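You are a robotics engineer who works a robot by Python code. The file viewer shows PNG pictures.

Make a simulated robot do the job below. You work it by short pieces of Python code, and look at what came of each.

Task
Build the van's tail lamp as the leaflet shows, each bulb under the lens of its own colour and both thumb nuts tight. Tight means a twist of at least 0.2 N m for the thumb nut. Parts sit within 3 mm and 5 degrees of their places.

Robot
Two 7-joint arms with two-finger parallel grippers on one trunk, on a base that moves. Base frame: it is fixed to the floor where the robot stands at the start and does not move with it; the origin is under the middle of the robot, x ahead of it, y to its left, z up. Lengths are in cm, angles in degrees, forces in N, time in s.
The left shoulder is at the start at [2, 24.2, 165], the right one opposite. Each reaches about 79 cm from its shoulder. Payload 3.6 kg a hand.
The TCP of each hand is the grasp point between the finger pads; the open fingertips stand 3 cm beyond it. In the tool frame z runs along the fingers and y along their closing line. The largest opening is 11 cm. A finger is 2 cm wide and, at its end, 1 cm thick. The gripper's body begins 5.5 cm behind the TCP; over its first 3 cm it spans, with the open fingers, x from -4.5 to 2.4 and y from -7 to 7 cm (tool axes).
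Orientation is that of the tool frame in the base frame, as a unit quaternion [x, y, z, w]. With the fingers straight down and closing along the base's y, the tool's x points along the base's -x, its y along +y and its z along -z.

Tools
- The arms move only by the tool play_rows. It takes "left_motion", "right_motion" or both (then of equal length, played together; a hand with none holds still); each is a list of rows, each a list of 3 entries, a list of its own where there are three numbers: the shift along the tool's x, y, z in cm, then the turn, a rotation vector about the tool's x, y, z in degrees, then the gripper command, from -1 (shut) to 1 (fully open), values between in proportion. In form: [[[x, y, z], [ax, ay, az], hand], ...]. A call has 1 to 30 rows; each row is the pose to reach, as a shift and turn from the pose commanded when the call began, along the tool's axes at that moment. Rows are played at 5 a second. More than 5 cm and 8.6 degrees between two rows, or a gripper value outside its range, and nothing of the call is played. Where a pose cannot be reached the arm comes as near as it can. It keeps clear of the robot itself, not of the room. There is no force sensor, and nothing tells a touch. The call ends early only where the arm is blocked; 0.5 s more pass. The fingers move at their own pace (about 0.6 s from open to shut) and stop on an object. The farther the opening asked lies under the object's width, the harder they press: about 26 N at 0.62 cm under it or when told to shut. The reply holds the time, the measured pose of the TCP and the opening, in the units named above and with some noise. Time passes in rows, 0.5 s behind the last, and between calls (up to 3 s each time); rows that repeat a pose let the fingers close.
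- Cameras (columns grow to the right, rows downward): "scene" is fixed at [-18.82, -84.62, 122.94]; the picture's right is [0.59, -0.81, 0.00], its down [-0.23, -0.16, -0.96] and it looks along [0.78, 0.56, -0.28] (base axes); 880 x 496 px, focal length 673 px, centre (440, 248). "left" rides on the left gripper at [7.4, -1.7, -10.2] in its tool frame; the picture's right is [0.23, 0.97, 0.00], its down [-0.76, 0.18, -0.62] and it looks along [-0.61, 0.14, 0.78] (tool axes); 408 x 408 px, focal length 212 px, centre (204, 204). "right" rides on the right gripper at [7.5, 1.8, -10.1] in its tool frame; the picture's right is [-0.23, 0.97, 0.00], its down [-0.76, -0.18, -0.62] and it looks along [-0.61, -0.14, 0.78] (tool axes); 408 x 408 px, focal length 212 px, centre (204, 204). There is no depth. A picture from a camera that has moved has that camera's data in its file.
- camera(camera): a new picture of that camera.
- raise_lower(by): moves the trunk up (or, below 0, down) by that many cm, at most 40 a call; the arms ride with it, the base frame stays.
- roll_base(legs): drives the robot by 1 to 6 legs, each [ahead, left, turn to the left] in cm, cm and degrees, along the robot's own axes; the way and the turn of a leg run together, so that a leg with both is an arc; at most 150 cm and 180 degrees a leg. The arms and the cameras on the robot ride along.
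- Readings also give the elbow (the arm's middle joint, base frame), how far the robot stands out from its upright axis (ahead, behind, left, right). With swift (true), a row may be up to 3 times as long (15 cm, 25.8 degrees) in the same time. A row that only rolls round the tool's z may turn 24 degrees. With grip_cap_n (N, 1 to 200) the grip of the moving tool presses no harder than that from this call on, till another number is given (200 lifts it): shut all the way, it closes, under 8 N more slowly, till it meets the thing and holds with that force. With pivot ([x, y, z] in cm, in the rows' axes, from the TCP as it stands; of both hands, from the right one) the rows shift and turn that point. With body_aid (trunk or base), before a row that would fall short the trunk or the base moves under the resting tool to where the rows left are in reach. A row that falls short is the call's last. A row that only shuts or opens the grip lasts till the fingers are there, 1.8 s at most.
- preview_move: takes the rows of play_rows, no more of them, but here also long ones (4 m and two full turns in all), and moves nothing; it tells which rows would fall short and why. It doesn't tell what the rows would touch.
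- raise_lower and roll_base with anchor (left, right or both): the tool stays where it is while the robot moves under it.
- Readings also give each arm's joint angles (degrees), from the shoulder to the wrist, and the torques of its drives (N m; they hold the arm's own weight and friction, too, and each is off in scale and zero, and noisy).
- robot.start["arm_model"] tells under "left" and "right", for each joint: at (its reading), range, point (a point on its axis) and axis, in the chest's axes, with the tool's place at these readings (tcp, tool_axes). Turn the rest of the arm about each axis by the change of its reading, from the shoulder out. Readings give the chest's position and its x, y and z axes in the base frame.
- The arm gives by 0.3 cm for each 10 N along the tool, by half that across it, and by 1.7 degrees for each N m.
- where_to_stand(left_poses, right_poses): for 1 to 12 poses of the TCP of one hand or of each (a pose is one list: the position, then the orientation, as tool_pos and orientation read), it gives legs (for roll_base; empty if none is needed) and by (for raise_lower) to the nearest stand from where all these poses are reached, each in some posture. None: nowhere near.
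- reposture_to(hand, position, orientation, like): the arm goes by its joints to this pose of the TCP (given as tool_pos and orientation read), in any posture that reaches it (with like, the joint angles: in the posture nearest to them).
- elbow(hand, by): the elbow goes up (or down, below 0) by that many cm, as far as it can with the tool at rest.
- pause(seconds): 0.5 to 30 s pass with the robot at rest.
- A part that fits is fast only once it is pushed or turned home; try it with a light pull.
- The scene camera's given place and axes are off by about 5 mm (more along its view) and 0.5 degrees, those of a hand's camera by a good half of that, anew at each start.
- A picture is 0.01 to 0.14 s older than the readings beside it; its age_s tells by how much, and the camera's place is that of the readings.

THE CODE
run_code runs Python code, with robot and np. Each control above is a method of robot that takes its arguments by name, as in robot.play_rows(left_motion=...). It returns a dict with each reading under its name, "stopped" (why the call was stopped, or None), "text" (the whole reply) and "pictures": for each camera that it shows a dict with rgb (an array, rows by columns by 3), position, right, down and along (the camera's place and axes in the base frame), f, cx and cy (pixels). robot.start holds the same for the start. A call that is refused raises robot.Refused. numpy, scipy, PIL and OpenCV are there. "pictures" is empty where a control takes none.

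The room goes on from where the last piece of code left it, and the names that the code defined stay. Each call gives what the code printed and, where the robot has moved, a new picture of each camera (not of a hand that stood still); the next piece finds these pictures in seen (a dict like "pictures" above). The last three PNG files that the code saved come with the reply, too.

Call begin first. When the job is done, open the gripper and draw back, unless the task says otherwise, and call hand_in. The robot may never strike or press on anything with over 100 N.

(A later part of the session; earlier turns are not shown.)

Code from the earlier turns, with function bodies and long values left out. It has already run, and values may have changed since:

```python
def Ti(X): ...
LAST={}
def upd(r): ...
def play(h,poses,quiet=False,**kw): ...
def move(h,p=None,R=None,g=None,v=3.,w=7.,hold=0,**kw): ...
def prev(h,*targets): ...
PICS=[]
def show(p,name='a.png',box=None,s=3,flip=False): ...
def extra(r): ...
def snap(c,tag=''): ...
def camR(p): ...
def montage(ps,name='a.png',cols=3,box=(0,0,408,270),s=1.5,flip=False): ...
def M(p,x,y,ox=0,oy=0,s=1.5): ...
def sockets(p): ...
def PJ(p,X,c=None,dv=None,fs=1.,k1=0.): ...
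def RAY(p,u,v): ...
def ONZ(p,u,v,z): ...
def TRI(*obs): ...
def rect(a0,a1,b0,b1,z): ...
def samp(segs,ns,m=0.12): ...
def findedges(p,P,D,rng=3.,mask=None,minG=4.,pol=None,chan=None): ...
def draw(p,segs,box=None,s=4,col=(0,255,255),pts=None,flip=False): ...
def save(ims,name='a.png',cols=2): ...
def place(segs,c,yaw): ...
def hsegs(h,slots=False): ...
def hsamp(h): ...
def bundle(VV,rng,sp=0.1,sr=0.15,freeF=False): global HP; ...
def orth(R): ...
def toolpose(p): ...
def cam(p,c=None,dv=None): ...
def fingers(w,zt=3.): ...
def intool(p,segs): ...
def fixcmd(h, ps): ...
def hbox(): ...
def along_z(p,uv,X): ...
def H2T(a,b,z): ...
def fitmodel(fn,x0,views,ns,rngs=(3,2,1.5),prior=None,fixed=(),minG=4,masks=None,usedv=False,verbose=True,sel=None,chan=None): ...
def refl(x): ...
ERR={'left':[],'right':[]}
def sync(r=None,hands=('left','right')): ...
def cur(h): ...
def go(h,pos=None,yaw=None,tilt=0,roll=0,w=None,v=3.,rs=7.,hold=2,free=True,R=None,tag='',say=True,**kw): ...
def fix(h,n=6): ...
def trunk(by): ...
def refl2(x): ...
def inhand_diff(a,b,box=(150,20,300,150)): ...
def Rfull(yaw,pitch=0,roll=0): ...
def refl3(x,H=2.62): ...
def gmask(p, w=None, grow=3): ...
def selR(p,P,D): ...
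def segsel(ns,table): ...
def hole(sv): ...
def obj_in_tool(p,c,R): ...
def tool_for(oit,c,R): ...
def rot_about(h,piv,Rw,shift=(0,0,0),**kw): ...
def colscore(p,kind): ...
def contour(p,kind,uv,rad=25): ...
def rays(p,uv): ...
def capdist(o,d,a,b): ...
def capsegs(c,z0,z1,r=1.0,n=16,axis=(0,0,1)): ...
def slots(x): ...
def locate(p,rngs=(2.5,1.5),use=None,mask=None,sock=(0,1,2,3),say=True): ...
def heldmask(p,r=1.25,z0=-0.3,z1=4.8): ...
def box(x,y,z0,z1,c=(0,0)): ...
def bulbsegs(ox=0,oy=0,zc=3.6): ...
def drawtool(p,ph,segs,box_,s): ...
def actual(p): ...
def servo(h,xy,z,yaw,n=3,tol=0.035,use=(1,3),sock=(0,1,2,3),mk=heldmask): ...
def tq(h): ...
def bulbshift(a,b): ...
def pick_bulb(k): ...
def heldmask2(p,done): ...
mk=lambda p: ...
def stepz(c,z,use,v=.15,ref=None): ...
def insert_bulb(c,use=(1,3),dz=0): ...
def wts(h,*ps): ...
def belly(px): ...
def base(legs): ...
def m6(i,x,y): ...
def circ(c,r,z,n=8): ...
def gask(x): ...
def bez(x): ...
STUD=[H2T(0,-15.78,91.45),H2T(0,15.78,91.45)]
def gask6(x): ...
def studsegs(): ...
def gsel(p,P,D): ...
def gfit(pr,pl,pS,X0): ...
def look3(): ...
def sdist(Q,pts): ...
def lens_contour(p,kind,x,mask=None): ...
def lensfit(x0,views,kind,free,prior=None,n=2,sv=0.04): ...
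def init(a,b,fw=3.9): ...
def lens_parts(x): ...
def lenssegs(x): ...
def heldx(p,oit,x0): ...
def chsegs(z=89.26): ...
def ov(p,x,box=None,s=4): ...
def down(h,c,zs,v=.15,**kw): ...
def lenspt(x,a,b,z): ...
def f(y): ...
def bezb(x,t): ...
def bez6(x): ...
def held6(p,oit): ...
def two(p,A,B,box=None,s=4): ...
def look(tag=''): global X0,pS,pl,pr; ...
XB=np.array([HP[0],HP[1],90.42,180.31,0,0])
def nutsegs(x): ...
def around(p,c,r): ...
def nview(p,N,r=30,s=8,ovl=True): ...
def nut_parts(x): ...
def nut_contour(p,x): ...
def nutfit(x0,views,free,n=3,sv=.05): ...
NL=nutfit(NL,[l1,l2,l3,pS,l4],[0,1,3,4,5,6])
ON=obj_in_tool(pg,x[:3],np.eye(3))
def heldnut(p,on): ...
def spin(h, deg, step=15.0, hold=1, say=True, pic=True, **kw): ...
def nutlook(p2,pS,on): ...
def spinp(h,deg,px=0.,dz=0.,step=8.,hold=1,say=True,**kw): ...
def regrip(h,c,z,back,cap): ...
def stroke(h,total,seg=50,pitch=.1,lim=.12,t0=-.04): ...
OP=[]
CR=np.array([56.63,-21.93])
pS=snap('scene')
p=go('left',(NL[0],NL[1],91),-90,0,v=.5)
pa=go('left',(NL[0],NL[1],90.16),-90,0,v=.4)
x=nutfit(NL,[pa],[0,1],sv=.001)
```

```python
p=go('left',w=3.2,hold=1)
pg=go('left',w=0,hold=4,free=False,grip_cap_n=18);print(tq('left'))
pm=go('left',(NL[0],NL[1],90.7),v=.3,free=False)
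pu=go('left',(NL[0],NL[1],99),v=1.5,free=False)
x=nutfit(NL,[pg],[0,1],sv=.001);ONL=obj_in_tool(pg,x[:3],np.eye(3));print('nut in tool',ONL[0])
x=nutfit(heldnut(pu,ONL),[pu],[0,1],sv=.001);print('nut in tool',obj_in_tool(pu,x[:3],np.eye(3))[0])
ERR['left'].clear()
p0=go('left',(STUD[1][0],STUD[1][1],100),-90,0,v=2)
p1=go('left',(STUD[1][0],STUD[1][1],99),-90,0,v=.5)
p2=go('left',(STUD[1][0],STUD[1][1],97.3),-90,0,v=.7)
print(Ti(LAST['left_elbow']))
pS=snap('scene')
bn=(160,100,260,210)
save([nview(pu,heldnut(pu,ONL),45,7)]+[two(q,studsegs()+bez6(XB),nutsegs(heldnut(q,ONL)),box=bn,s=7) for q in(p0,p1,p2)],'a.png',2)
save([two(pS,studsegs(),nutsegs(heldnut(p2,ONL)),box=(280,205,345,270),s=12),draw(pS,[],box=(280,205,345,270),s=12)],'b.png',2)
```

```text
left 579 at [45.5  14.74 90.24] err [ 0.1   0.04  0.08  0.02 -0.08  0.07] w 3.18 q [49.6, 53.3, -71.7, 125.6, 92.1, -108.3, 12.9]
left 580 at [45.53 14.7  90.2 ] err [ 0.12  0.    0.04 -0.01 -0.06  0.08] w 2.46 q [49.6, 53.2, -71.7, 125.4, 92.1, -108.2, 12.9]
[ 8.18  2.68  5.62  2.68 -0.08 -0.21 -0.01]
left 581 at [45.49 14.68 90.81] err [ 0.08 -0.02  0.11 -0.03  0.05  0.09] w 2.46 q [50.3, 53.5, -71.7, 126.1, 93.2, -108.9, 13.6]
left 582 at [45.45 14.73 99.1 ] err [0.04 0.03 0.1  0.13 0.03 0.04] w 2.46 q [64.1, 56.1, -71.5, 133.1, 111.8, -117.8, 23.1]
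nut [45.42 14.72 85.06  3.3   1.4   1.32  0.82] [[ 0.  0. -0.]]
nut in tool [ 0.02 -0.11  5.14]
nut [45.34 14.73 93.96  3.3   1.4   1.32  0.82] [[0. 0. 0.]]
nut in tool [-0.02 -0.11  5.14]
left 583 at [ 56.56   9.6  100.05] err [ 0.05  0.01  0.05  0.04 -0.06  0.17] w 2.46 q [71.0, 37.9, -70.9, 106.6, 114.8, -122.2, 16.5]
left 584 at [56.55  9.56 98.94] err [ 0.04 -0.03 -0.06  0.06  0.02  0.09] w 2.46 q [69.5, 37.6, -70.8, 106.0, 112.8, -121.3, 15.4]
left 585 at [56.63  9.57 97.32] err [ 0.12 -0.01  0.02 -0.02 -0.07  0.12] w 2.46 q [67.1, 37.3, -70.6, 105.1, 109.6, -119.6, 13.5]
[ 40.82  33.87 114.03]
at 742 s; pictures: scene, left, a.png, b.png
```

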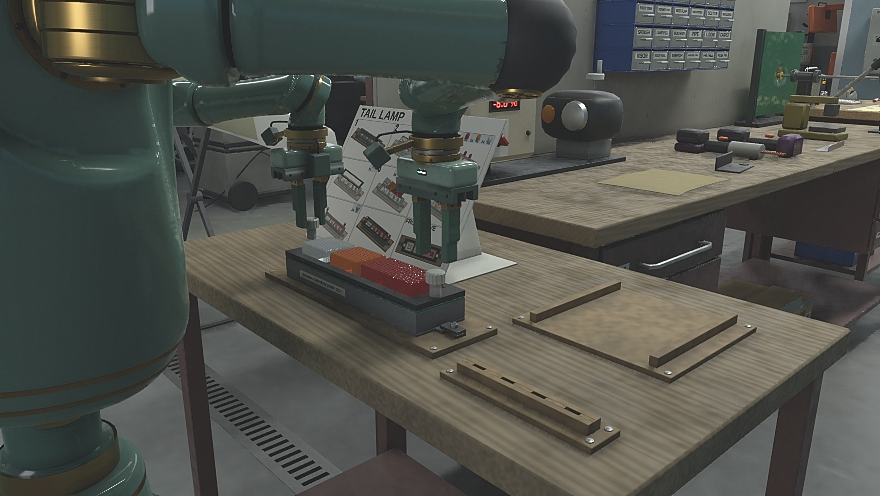

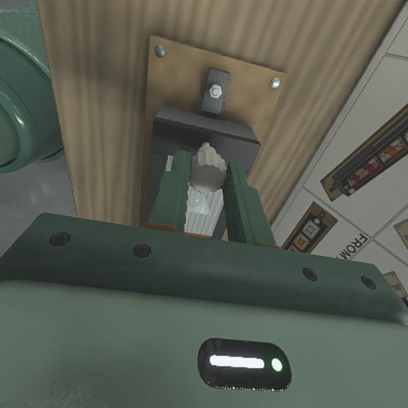

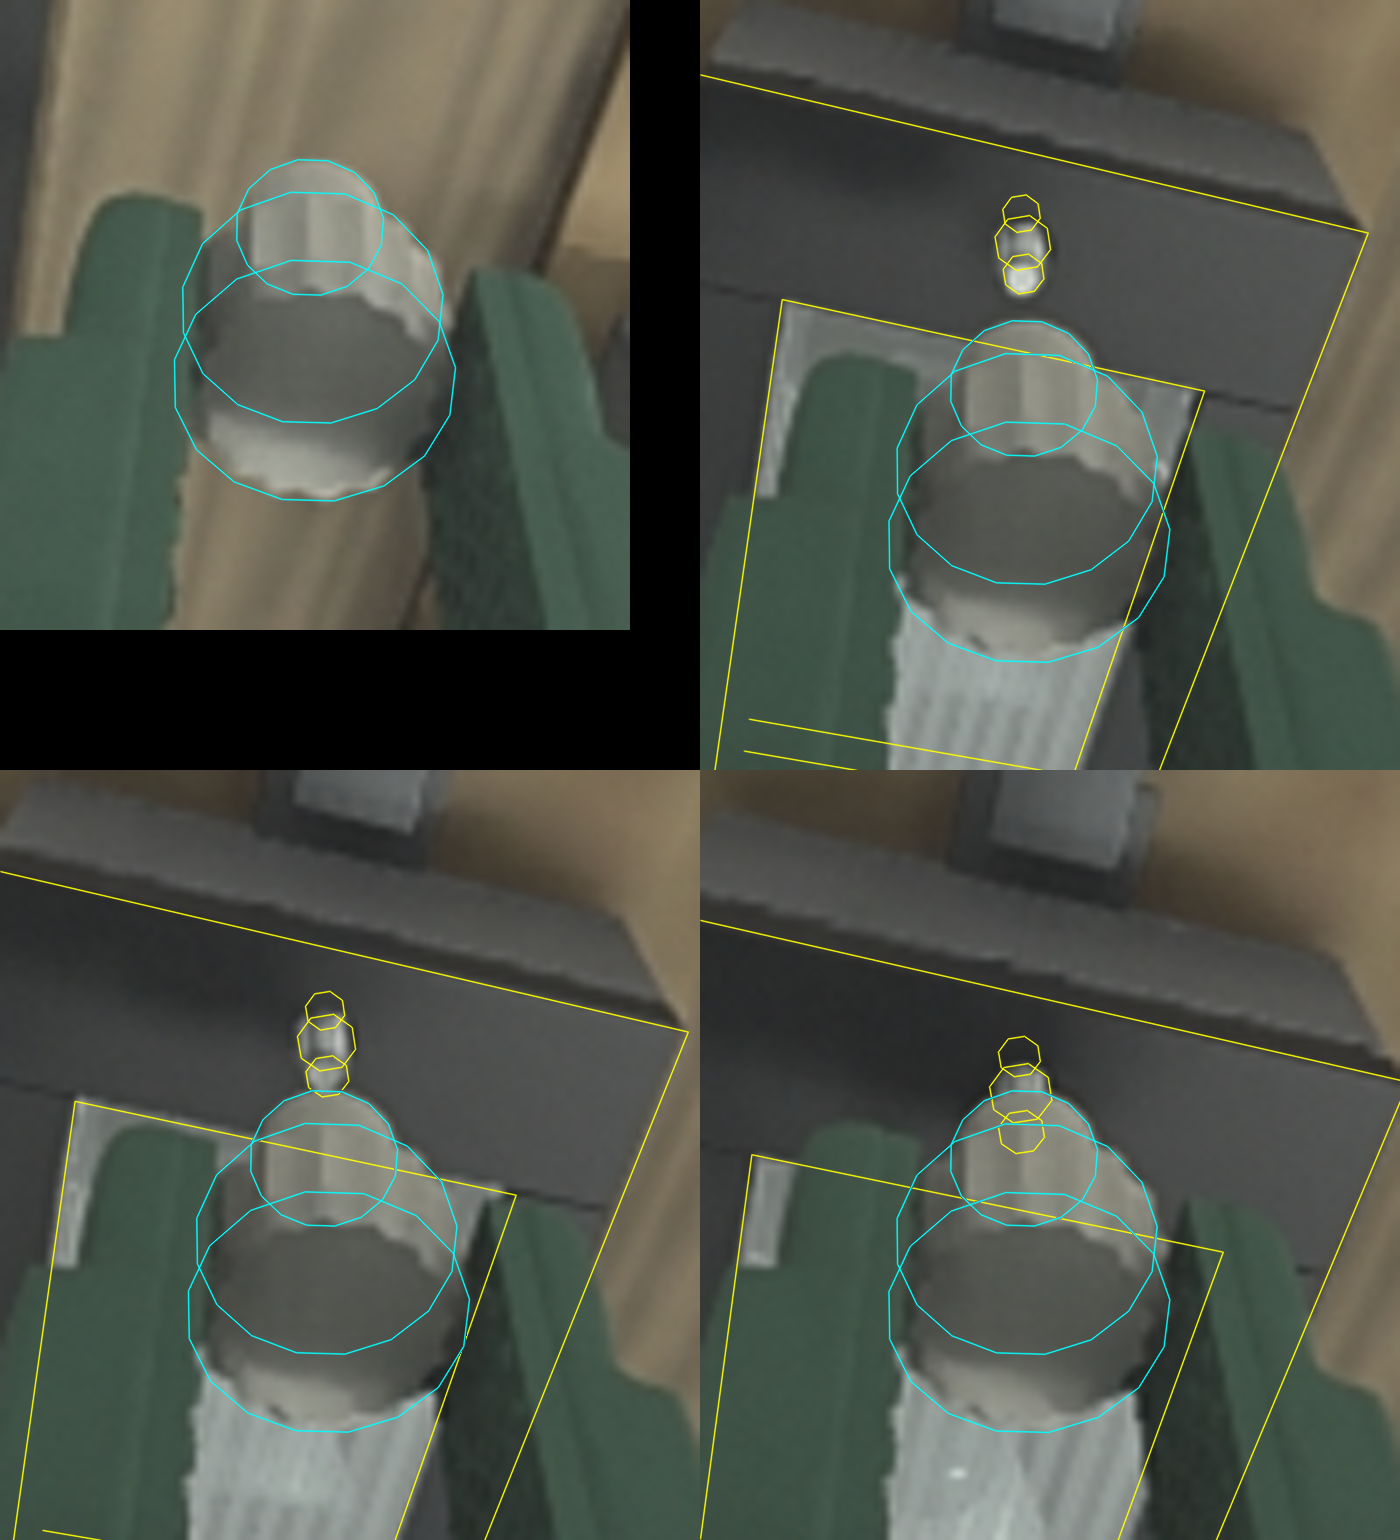

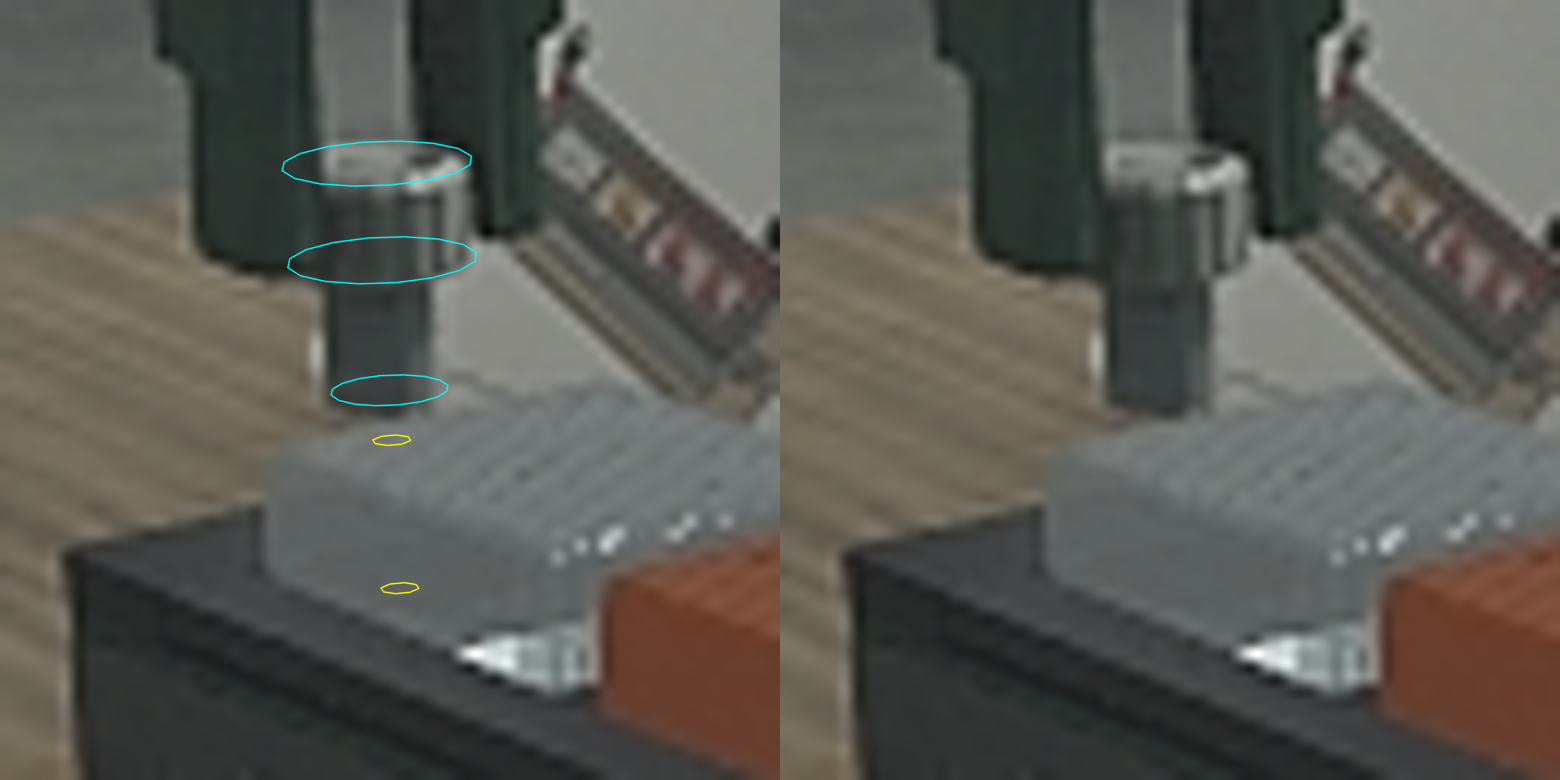

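```python
ONL=(np.array([0.01,-.06,5.14]),ONL[1])
fix('left',3)
SL=np.array([56.57,9.57])
go('left',(SL[0],SL[1],96.95),-90,0,v=.2)
o=down('left',SL,[96.75,96.6,96.45,96.3,96.15,96.0,95.85,95.7],v=.15)
p2=o[-1];pS=snap('scene')
def nutlookL(p2,pS,on): save([two(pS,studsegs(),nutsegs(heldnut(p2,on)),box=(280,205,345,270),s=12),draw(pS,[],box=(280,205,345,270),s=12),two(p2,studsegs(),nutsegs(heldnut(p2,on)),box=bn,s=7),draw(p2,[],box=bn,s=7)],'b.png',2)
nutlookL(p2,pS,ONL)
```

```text
fix left [ 0.07 -0.01  0.    0.03 -0.03  0.13]
left 587 at [56.58  9.59 96.93] err [ 0.01  0.02 -0.02  0.03 -0.05  0.14] w 2.46 q [66.6, 37.3, -70.6, 105.0, 108.9, -119.2, 13.2]
96.75 588 [56.5   9.69 96.72] err [-0.07  0.12 -0.03  0.1  -0.09  0.16] 2.46 [13.15  0.63  6.81  1.76 -0.06 -0.18 -0.03]
96.60 589 [56.55  9.63 96.61] err [-0.02  0.06  0.01  0.21 -0.04  0.14] 2.46 [12.32  0.03  6.64  2.12 -0.01 -0.15  0.  ]
96.45 590 [56.58  9.62 96.49] err [ 0.01  0.05  0.04 -0.02 -0.07  0.13] 2.46 [12.18  0.47  6.85  2.01  0.01 -0.19  0.01]
96.30 591 [56.6   9.7  96.26] err [ 0.03  0.13 -0.04  0.09 -0.07  0.16] 2.46 [11.99  0.87  6.59  1.85 -0.04 -0.14 -0.04]
96.15 592 [56.59  9.65 96.25] err [ 0.02  0.08  0.1  -0.05  0.02  0.14] 2.46 [12.45  0.36  6.53  2.18 -0.1  -0.17  0.  ]
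96.00 593 [56.59  9.64 96.25] err [ 0.02  0.07  0.25 -0.04  0.04  0.13] 2.46 [11.46  0.58  6.11  1.68 -0.25 -0.08 -0.06]
contact
at 747 s; pictures: scene, left, b.png
```

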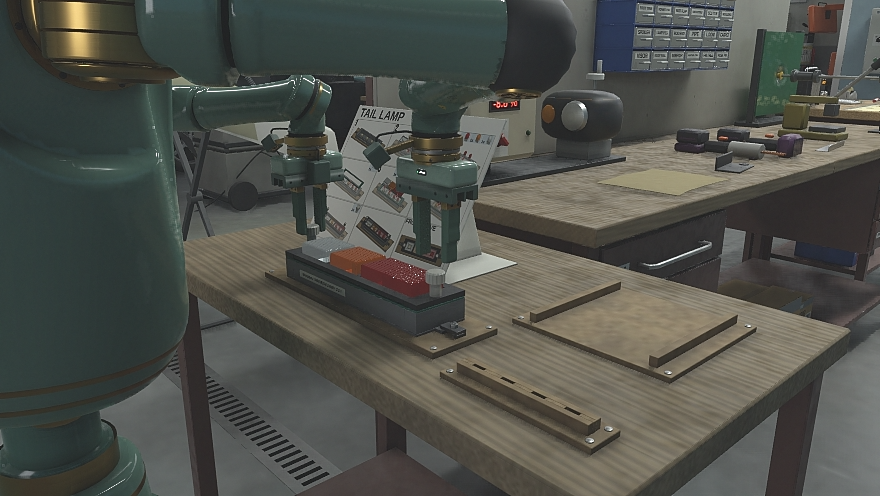

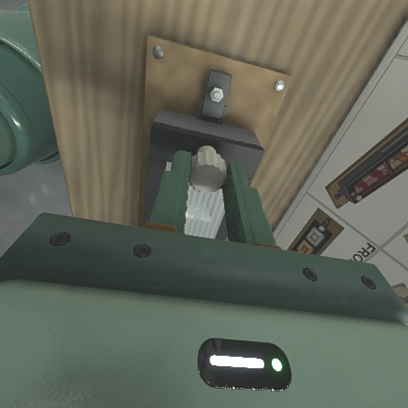

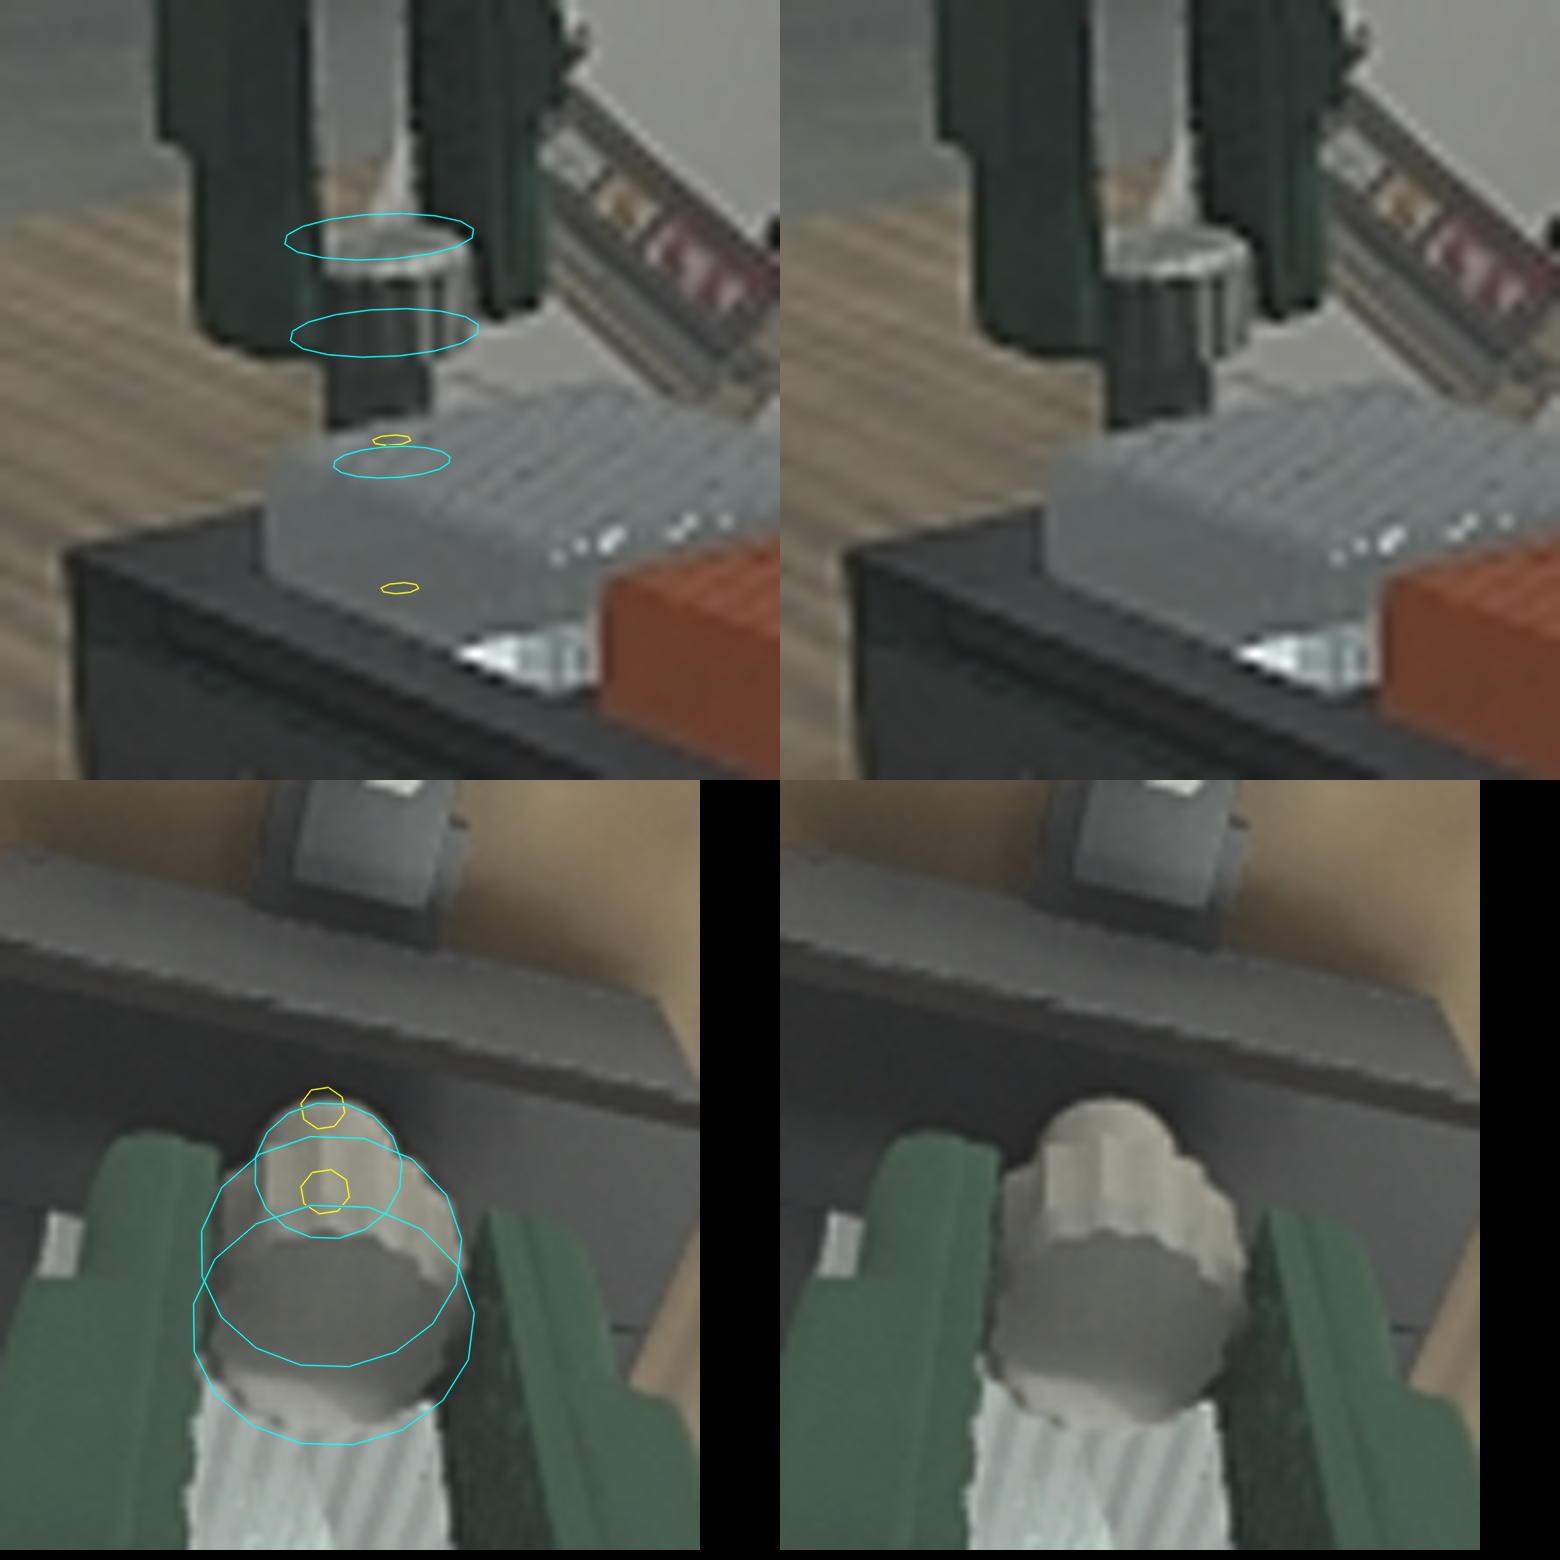

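```python
SL=np.array([56.57,9.6])
go('left',(SL[0],SL[1],96.08),v=.2,free=False)
for k in range(3): p=spin('left',-46,step=10)
for k in range(6):
    p=spinp('left',51,dz=-.012)
    if abs(p['tq'][6]+.02)>.13: break
c=cur('left')[0].copy();print(c)
for z in(96.15,96.3,96.42):
    p=go('left',(c[0],c[1],z),v=.15,free=False,say=False);print(z,toolpose(p)[0],p['err'],tq('left'))
pS=snap('scene');nutlookL(p,pS,ONL)
p=go('left',(c[0],c[1],96.12),v=.15,free=False)
```

```text
left 595 at [56.59  9.64 96.25] err [ 0.02  0.04  0.17 -0.04  0.03  0.13] w 2.46 q [65.6, 37.0, -70.6, 104.3, 107.4, -118.3, 12.1]
596 j7 56.8 [56.52  9.7  96.13] err [-0.05  0.1   0.05  0.12  0.22 -0.08] w 2.44 tq [12.94  0.3   6.7   0.94 -0.32 -0.16  0.11]
597 j7 101.1 [56.55  9.59 96.06] err [-0.02 -0.01 -0.02 -0.07  0.43 -0.29] w 2.44 tq [12.63  1.33  6.46  1.22 -0.14 -0.15  0.15]
598 j7 146.5 [56.53  9.58 96.07] err [-0.04 -0.02 -0.01 -0.27  0.13  0.09] w 2.48 tq [12.52  1.86  6.89  0.75 -0.09 -0.5   0.14]
599 j7 96.9 [56.62  9.57 96.08] err [ 0.05 -0.03  0.02 -0.11  0.2   0.55] w 2.45 tq [12.87  1.14  7.13  1.24 -0.2  -0.68 -0.04]
600 j7 47.4 [56.57  9.51 96.07] err [-0.   -0.09  0.02 -0.25  0.09  0.39] w 2.45 tq [12.07  3.02  6.41  1.83  0.07 -0.87 -0.03]
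601 j7 -2.4 [56.61  9.52 96.04] err [ 0.04 -0.08 -0.01 -0.12  0.33  0.17] w 2.45 tq [12.39  1.27  7.18  1.46 -0.21 -0.56 -0.04]
602 j7 -51.7 [56.62  9.51 96.05] err [ 0.05 -0.09  0.02 -0.09  0.38  0.21] w 2.45 tq [11.86  1.34  6.32  2.05 -0.18 -0.58 -0.11]
603 j7 -100.9 [56.51  9.55 96.04] err [-0.06 -0.05  0.02  0.03  0.12  0.02] w 2.45 tq [12.35  1.54  6.77  2.9  -0.28 -0.45 -0.02]
604 j7 -149.3 [56.49  9.61 95.99] err [-0.08  0.01 -0.02  0.06 -0.11 -0.07] w 2.45 tq [11.68  1.37  6.23  2.96 -0.12 -0.64 -0.02]
[56.57  9.6  96.01]
96.15 [56.49  9.61 95.99] [-0.08  0.01 -0.16  0.03 -0.09 -0.23] [12.4   1.28  6.69  3.47 -0.08 -0.46 -0.08]
96.3 [56.49  9.62 96.  ] [-0.08  0.02 -0.3  -0.03 -0.08 -0.24] [13.67  1.26  7.19  3.64 -0.04 -0.53  0.01]
96.42 [56.49  9.61 96.  ] [-0.08  0.01 -0.42 -0.04  0.   -0.25] [14.57  1.51  8.38  4.27 -0.12 -0.54 -0.04]
left 609 at [56.49  9.61 96.  ] err [-0.08  0.01 -0.12 -0.03 -0.03 -0.24] w 2.45 q [51.3, 30.6, -51.2, 104.5, 109.2, -139.4, -149.6]
at 766 s; pictures: scene, left, b.png
```

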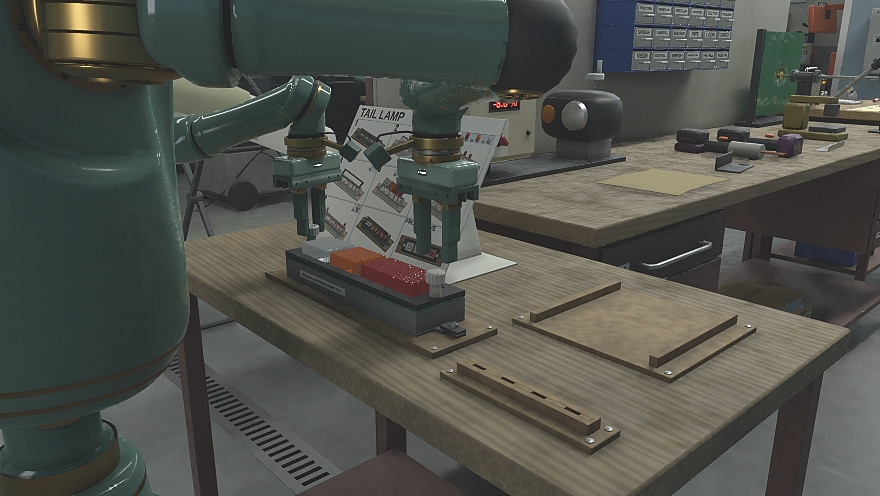

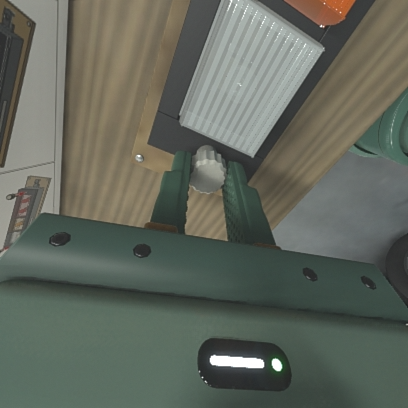

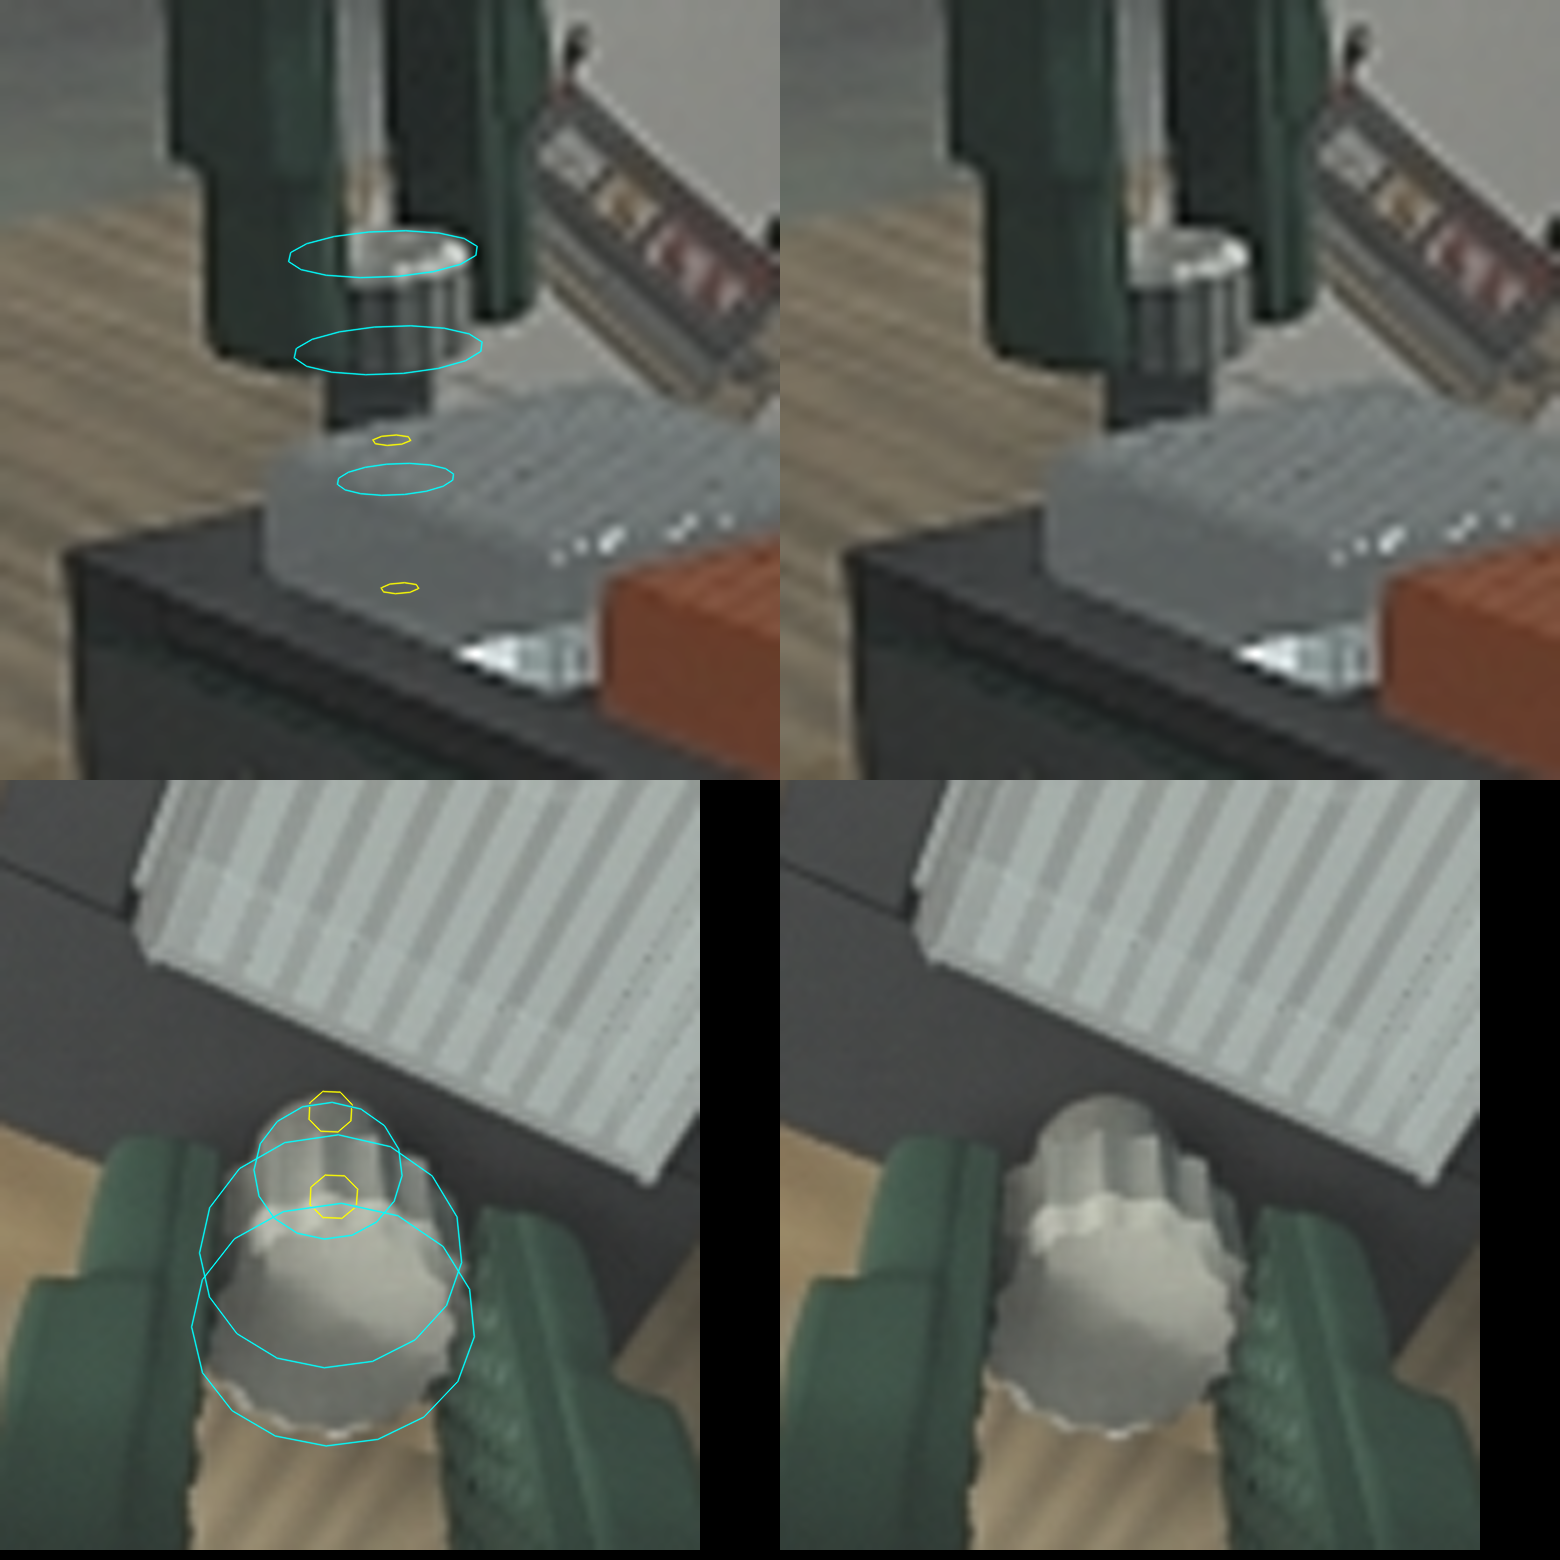

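```python
CL=np.array([56.53,9.58])
for k,(z,seg) in enumerate([(95.9,77),(95.85,77),(95.8,51)]):
    regrip('left',CL,z,306,11)
    p,hit=stroke('left',306,seg=seg,t0=-.03,lim=.11)
    if hit: break
pS=snap('scene');nutlookL(p,pS,ONL)
```

```text
open 613 j7 146.8 [-0.12  0.1  -0.01  0.1   0.08  0.12] [12.79  0.41  7.07  1.38  0.06 -0.18 -0.03]
shut 615 [-0.03 -0.03  0.08 -0.05  0.19  0.13] 2.45 [11.82  0.9   6.39  1.05  0.01 -0.48 -0.06]
616 j7 71.0 [56.53  9.57 95.98] err [-0.   -0.01  0.11 -0.14  0.09 -0.16] w 2.44 tq [11.1   1.15  5.75  1.19  0.   -0.64 -0.1 ]
617 j7 -4.0 [56.6   9.59 95.9 ] err [ 0.07  0.01  0.05 -0.22  0.09 -0.28] w 2.44 tq [11.05  1.58  6.17  1.84 -0.04 -0.59 -0.1 ]
618 j7 -78.2 [56.57  9.51 95.95] err [ 0.04 -0.07  0.11  0.1   0.05 -0.14] w 2.44 tq [10.39  0.8   5.17  2.8   0.31 -0.35 -0.1 ]
619 j7 -150.0 [56.43  9.53 95.81] err [-0.1  -0.05 -0.01 -0.2  -0.05  0.  ] w 2.45 tq [10.87  1.21  5.72  2.75 -0.25 -0.68 -0.1 ]
open 623 j7 146.9 [-0.1  -0.04  0.02  0.12  0.24  0.02] [13.16 -0.6   6.86  1.34  0.05 -0.24 -0.05]
shut 625 [ 0.01  0.05  0.02 -0.09 -0.08  0.13] 2.46 [11.37 -0.13  6.28  1.64  0.41 -0.07  0.  ]
626 j7 71.3 [56.51  9.59 95.86] err [-0.02  0.01  0.03 -0.19 -0.21  0.1 ] w 2.45 tq [11.77 -0.4   6.24  1.97  0.37 -0.23 -0.07]
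627 j7 -4.0 [56.62  9.55 95.76] err [ 0.09 -0.03 -0.05  0.03  0.19 -0.13] w 2.44 tq [11.79  0.87  6.66  2.32  0.   -0.41 -0.02]
628 j7 -79.0 [56.58  9.56 95.74] err [ 0.05 -0.02 -0.05 -0.2   0.08 -0.35] w 2.44 tq [12.46  0.99  6.22  2.13  0.01 -0.58  0.06]
629 j7 -150.1 [56.45  9.56 95.79] err [-0.08 -0.02  0.02 -0.01  0.14 -0.23] w 2.44 tq [10.79  1.3   5.55  2.57 -0.17 -0.63 -0.06]
open 633 j7 146.8 [-0.18  0.06  0.04  0.18  0.13  0.  ] [13.14 -0.2   7.15  1.21  0.03 -0.23  0.03]
shut 635 [-0.07  0.06  0.09 -0.03 -0.05 -0.03] 2.51 [11.43 -0.13  6.03  2.1   0.45 -0.04  0.01]
636 j7 96.2 [56.54  9.58 95.83] err [ 0.01 -0.    0.05 -0.32 -0.24 -0.13] w 2.5 tq [10.83  1.04  5.78  2.5   0.54 -0.25 -0.07]
637 j7 46.4 [56.51  9.58 95.85] err [-0.02 -0.    0.08 -0.16  0.1  -0.23] w 2.46 tq [11.15  1.31  5.85  1.97 -0.04 -0.38 -0.07]
638 j7 -3.2 [56.51  9.56 95.81] err [-0.02 -0.02  0.06 -0.02  0.18 -0.27] w 2.46 tq [10.39  0.42  5.49  2.46  0.35 -0.28 -0.08]
639 j7 -52.6 [56.61  9.49 95.76] err [ 0.08 -0.09  0.02  0.11  0.1  -0.23] w 2.47 tq [10.38  0.07  5.49  2.78  0.37 -0.21 -0.08]
640 j7 -102.1 [56.52  9.5  95.78] err [-0.01 -0.08  0.05 -0.12  0.04 -0.27] w 2.47 tq [10.93  0.9   5.33  2.5   0.01 -0.47 -0.07]
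641 j7 -150.7 [56.44  9.6  95.75] err [-0.09  0.02  0.03 -0.06 -0.15 -0.31] w 2.47 tq [10.88  1.04  5.69  2.54 -0.01 -0.61 -0.06]
at 820 s; pictures: scene, b.png
```

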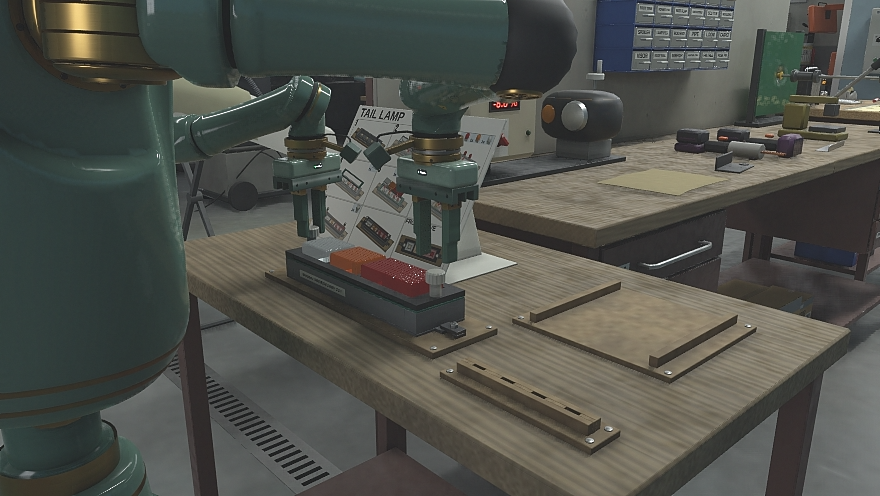

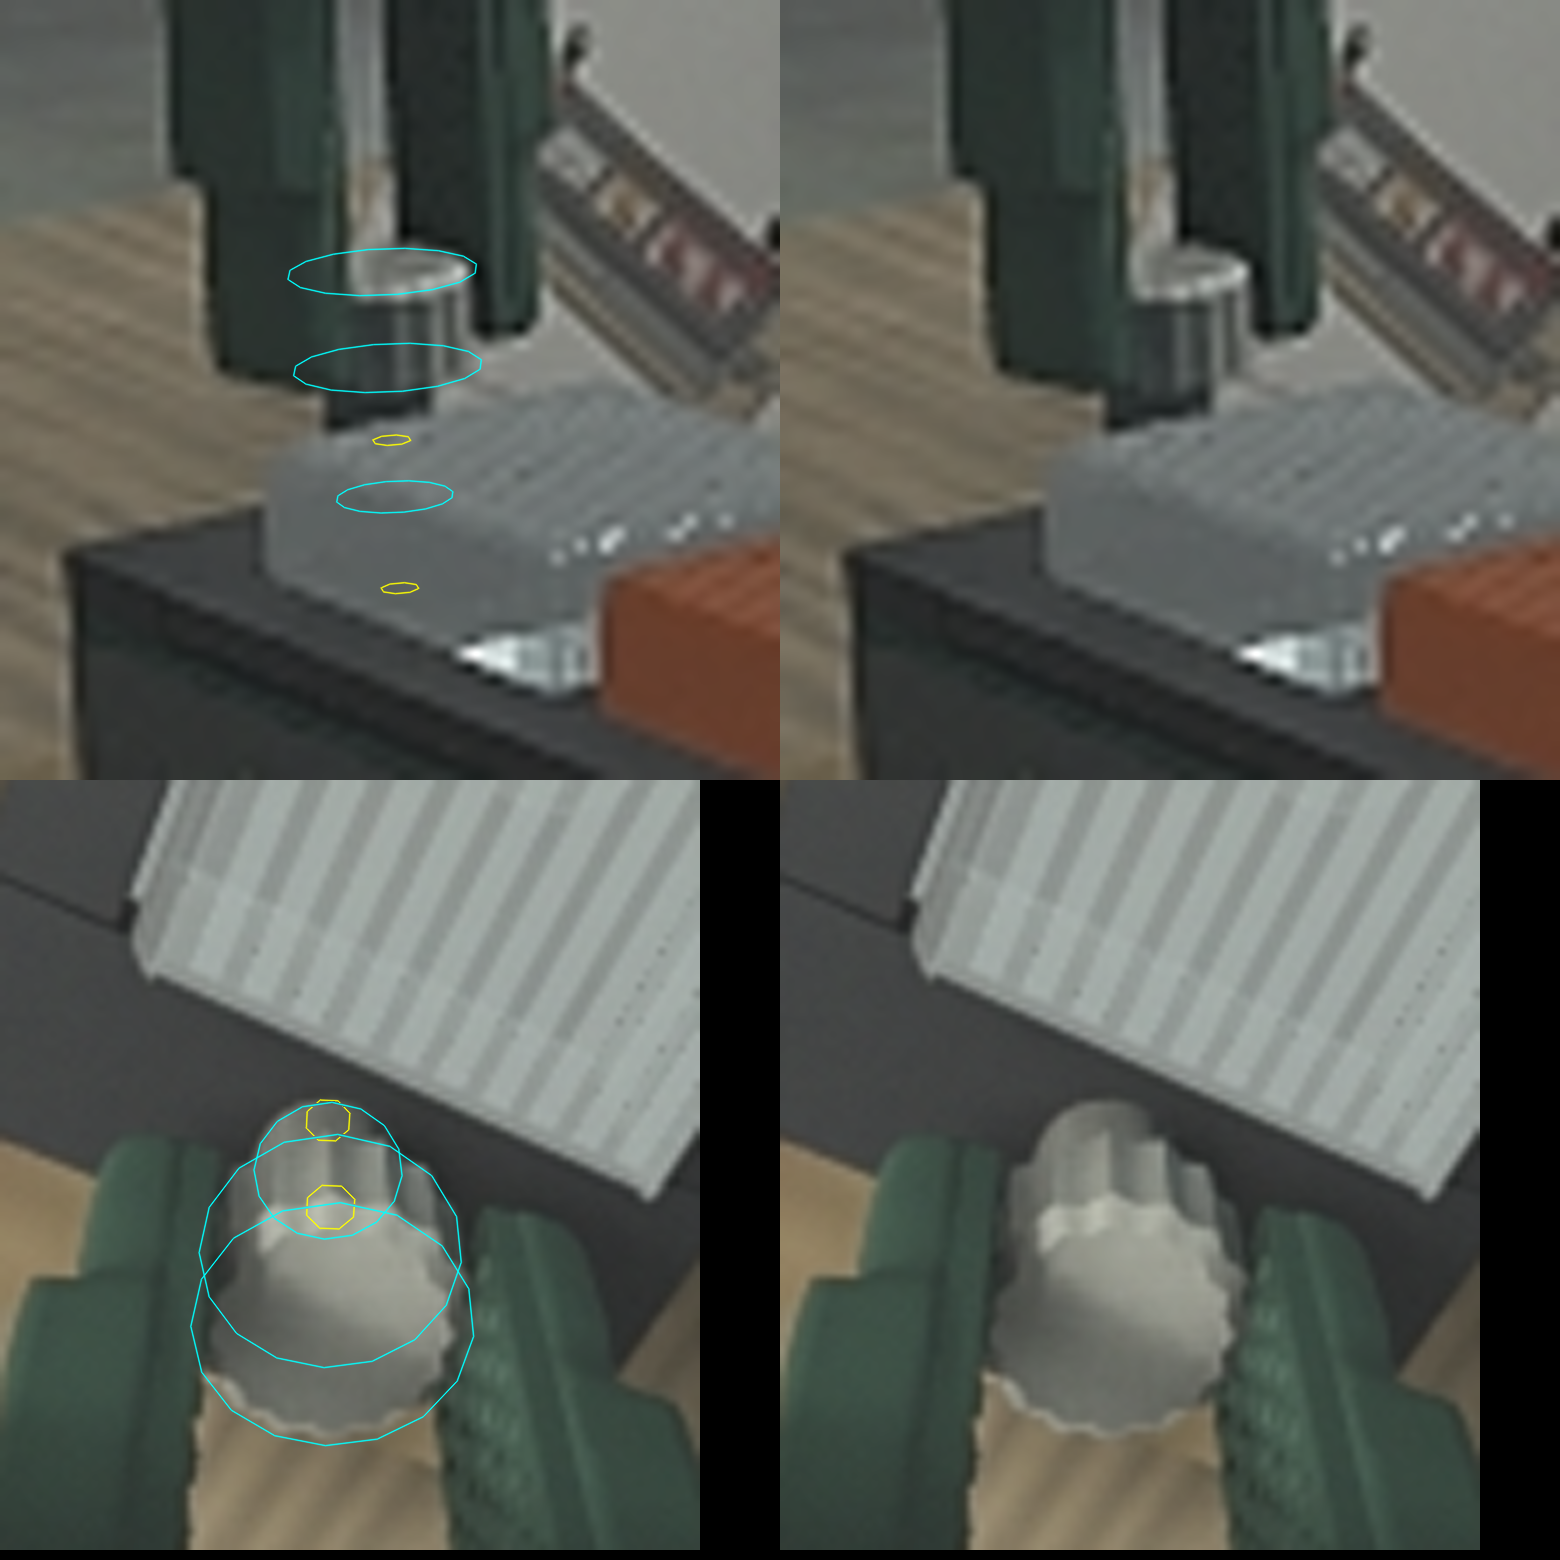

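```python
def tqavg(h,n=4):
    a=[]
    for i in range(n):
        upd(robot.pause(seconds=.5));a.append(tq(h)[6])
    return np.array(a)
go('left',w=3.9,hold=2,free=False,say=False)
z0=tqavg('left',8);zr=[]
print('zero left',z0,z0.mean())
regrip('left',CL,95.68,306,200)
T0L=z0.mean()
tot=0
while tot<290:
    p=spinp('left',16,dz=-.004);tot+=16
    if T0L-p['tq'][6]>.11: print('rising');break
print(tqavg('left',4)-T0L)
save([draw(PICS[i],[],box=(182,138,234,198),s=7) for i in range(p['i']-4,p['i']+1)],'c.png',5)
```

```text
zero left [-0.01 -0.01 -0.03 -0.04  0.   -0.04 -0.02 -0.04] -0.02375
open 647 j7 146.7 [-0.13  0.03  0.15  0.01  0.12  0.01] [13.09  0.21  6.97  1.47  0.07 -0.26 -0.11]
shut 649 [ 0.04 -0.04 -0.02  0.04  0.14 -0.16] 2.45 [12.35  0.06  6.47  2.08  0.42 -0.26 -0.04]
650 j7 130.8 [56.59  9.63 95.73] err [0.06 0.05 0.05 0.01 0.12 0.02] w 2.45 tq [12.66  0.68  7.05  1.42 -0.02 -0.54 -0.06]
651 j7 114.9 [56.59  9.62 95.7 ] err [ 0.06  0.04  0.03  0.08  0.19 -0.18] w 2.45 tq [12.89  1.12  7.19  1.02 -0.1  -0.59 -0.09]
652 j7 99.6 [56.56  9.61 95.69] err [ 0.03  0.03  0.02  0.12 -0.09 -0.03] w 2.45 tq [11.74  0.72  6.44  1.99  0.43 -0.6  -0.04]
653 j7 83.5 [56.61  9.56 95.7 ] err [ 0.08 -0.02  0.04 -0.05  0.13 -0.22] w 2.45 tq [12.16  2.25  6.65  1.87  0.09 -0.69 -0.1 ]
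654 j7 68.2 [56.6   9.58 95.68] err [ 0.07  0.    0.02  0.11  0.13 -0.14] w 2.45 tq [12.84  0.89  7.13  1.17  0.04 -0.64 -0.11]
655 j7 52.6 [56.62  9.59 95.69] err [ 0.09  0.01  0.03  0.1  -0.03 -0.01] w 2.45 tq [12.18  0.81  6.69  1.67 -0.03 -0.64 -0.1 ]
656 j7 36.9 [56.66  9.58 95.69] err [ 0.13  0.    0.04  0.11 -0.1  -0.11] w 2.45 tq [12.44  1.09  6.84  1.9  -0.13 -0.68 -0.07]
657 j7 21.3 [56.7   9.54 95.7 ] err [ 0.17 -0.04  0.05  0.14  0.01 -0.03] w 2.45 tq [12.39  0.9   7.28  2.1  -0.06 -0.52 -0.08]
658 j7 5.7 [56.59  9.54 95.65] err [ 0.06 -0.04  0.   -0.16  0.08 -0.01] w 2.45 tq [12.78  2.17  6.4   2.08 -0.05 -0.64 -0.02]
659 j7 -9.8 [56.64  9.55 95.73] err [ 0.11 -0.03  0.09 -0.15  0.12  0.08] w 2.45 tq [12.1   1.86  6.78  1.83 -0.15 -0.78 -0.09]
660 j7 -25.4 [56.65  9.51 95.61] err [ 0.12 -0.07 -0.02 -0.03 -0.01  0.17] w 2.45 tq [12.36  1.31  6.98  1.89  0.01 -0.77 -0.18]
rising
[-0.07 -0.05 -0.04 -0.02]
at 843 s; pictures: scene, left, c.png
```

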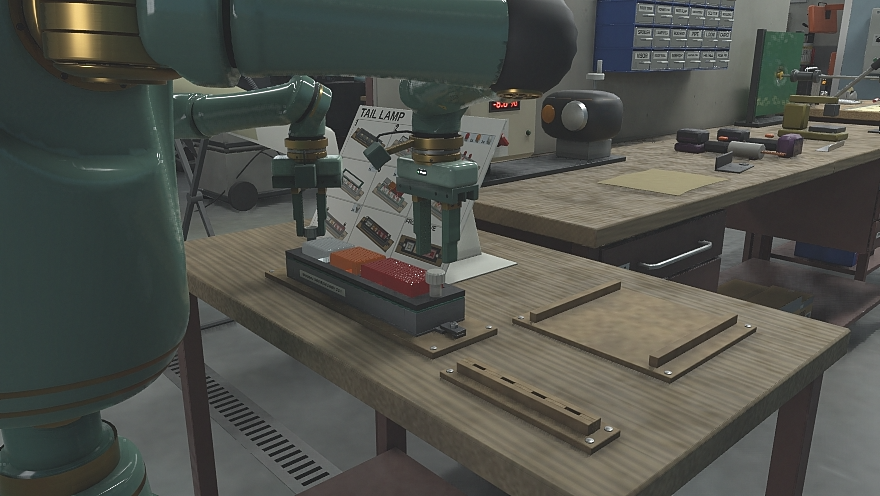

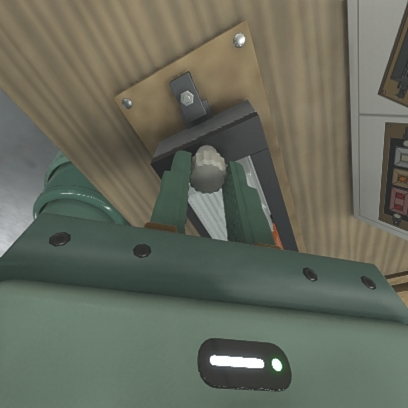

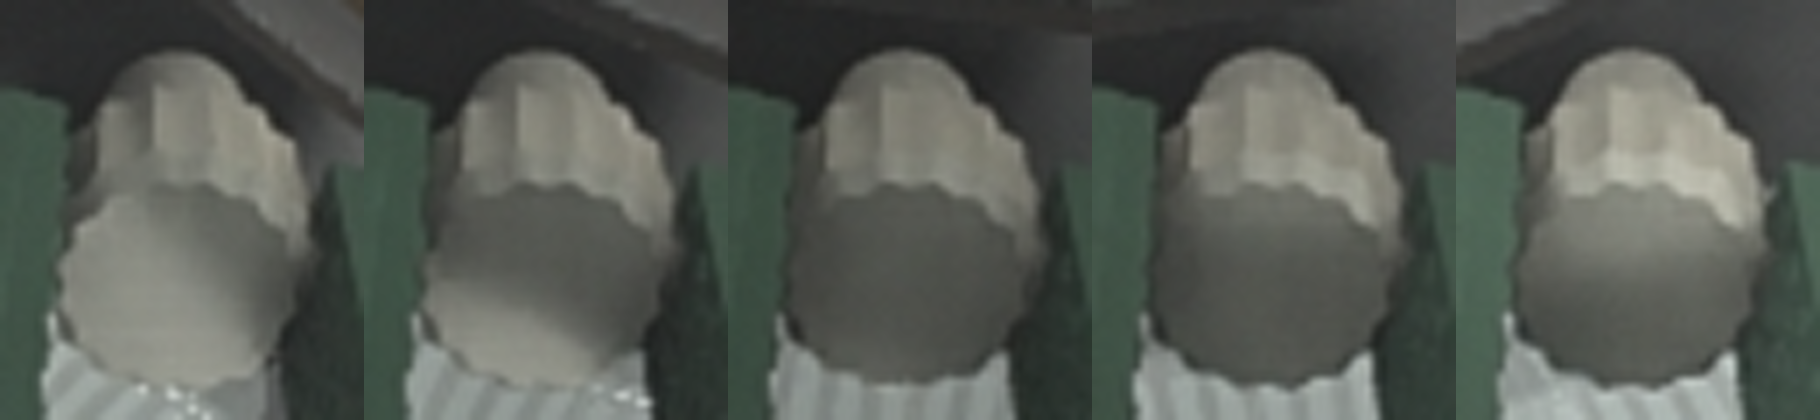

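```python
L=[]
for k in range(14):
    p=spinp('left',4,step=2,hold=0,say=False);L.append(p);tw=T0L-p['tq'][6]
    print(p['i'],'j7 %.1f'%p['q'][6],'twist %.2f'%tw,'yaw lag %.2f'%p['err'][5],'w',p['w'],p['tq'][4:6])
    if tw>.33: break
print(T0L-tqavg('left',4))
save([draw(q,[],box=(182,138,234,198),s=6) for q in L[-12:]],'c.png',6)
```

```text
661 j7 -29.5 twist 0.13 yaw lag -0.02 w 2.45 [-0.3  -0.67]
662 j7 -33.5 twist 0.10 yaw lag 0.01 w 2.45 [-0.04 -0.75]
663 j7 -37.4 twist 0.11 yaw lag -0.10 w 2.44 [-0.14 -0.66]
664 j7 -41.1 twist 0.18 yaw lag 0.19 w 2.44 [-0.18 -0.71]
665 j7 -45.0 twist 0.11 yaw lag 0.13 w 2.44 [-0.14 -0.63]
666 j7 -48.5 twist 0.13 yaw lag 0.06 w 2.44 [ 0.05 -0.64]
667 j7 -52.5 twist 0.16 yaw lag 0.18 w 2.44 [-0.14 -0.62]
668 j7 -56.3 twist 0.11 yaw lag 0.24 w 2.44 [ 0.04 -0.64]
669 j7 -60.2 twist 0.17 yaw lag 0.23 w 2.44 [ 0.   -0.64]
670 j7 -64.1 twist 0.20 yaw lag 0.18 w 2.44 [-0.09 -0.69]
671 j7 -67.8 twist 0.13 yaw lag 0.45 w 2.44 [-0.04 -0.71]
672 j7 -72.2 twist 0.13 yaw lag 0.02 w 2.44 [-0.12 -0.6 ]
673 j7 -75.8 twist 0.21 yaw lag 0.15 w 2.44 [-0.26 -0.68]
674 j7 -79.7 twist 0.15 yaw lag 0.37 w 2.44 [-0.14 -0.71]
[0.1  0.06 0.05 0.09]
at 854 s; pictures: scene, left, c.png
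```

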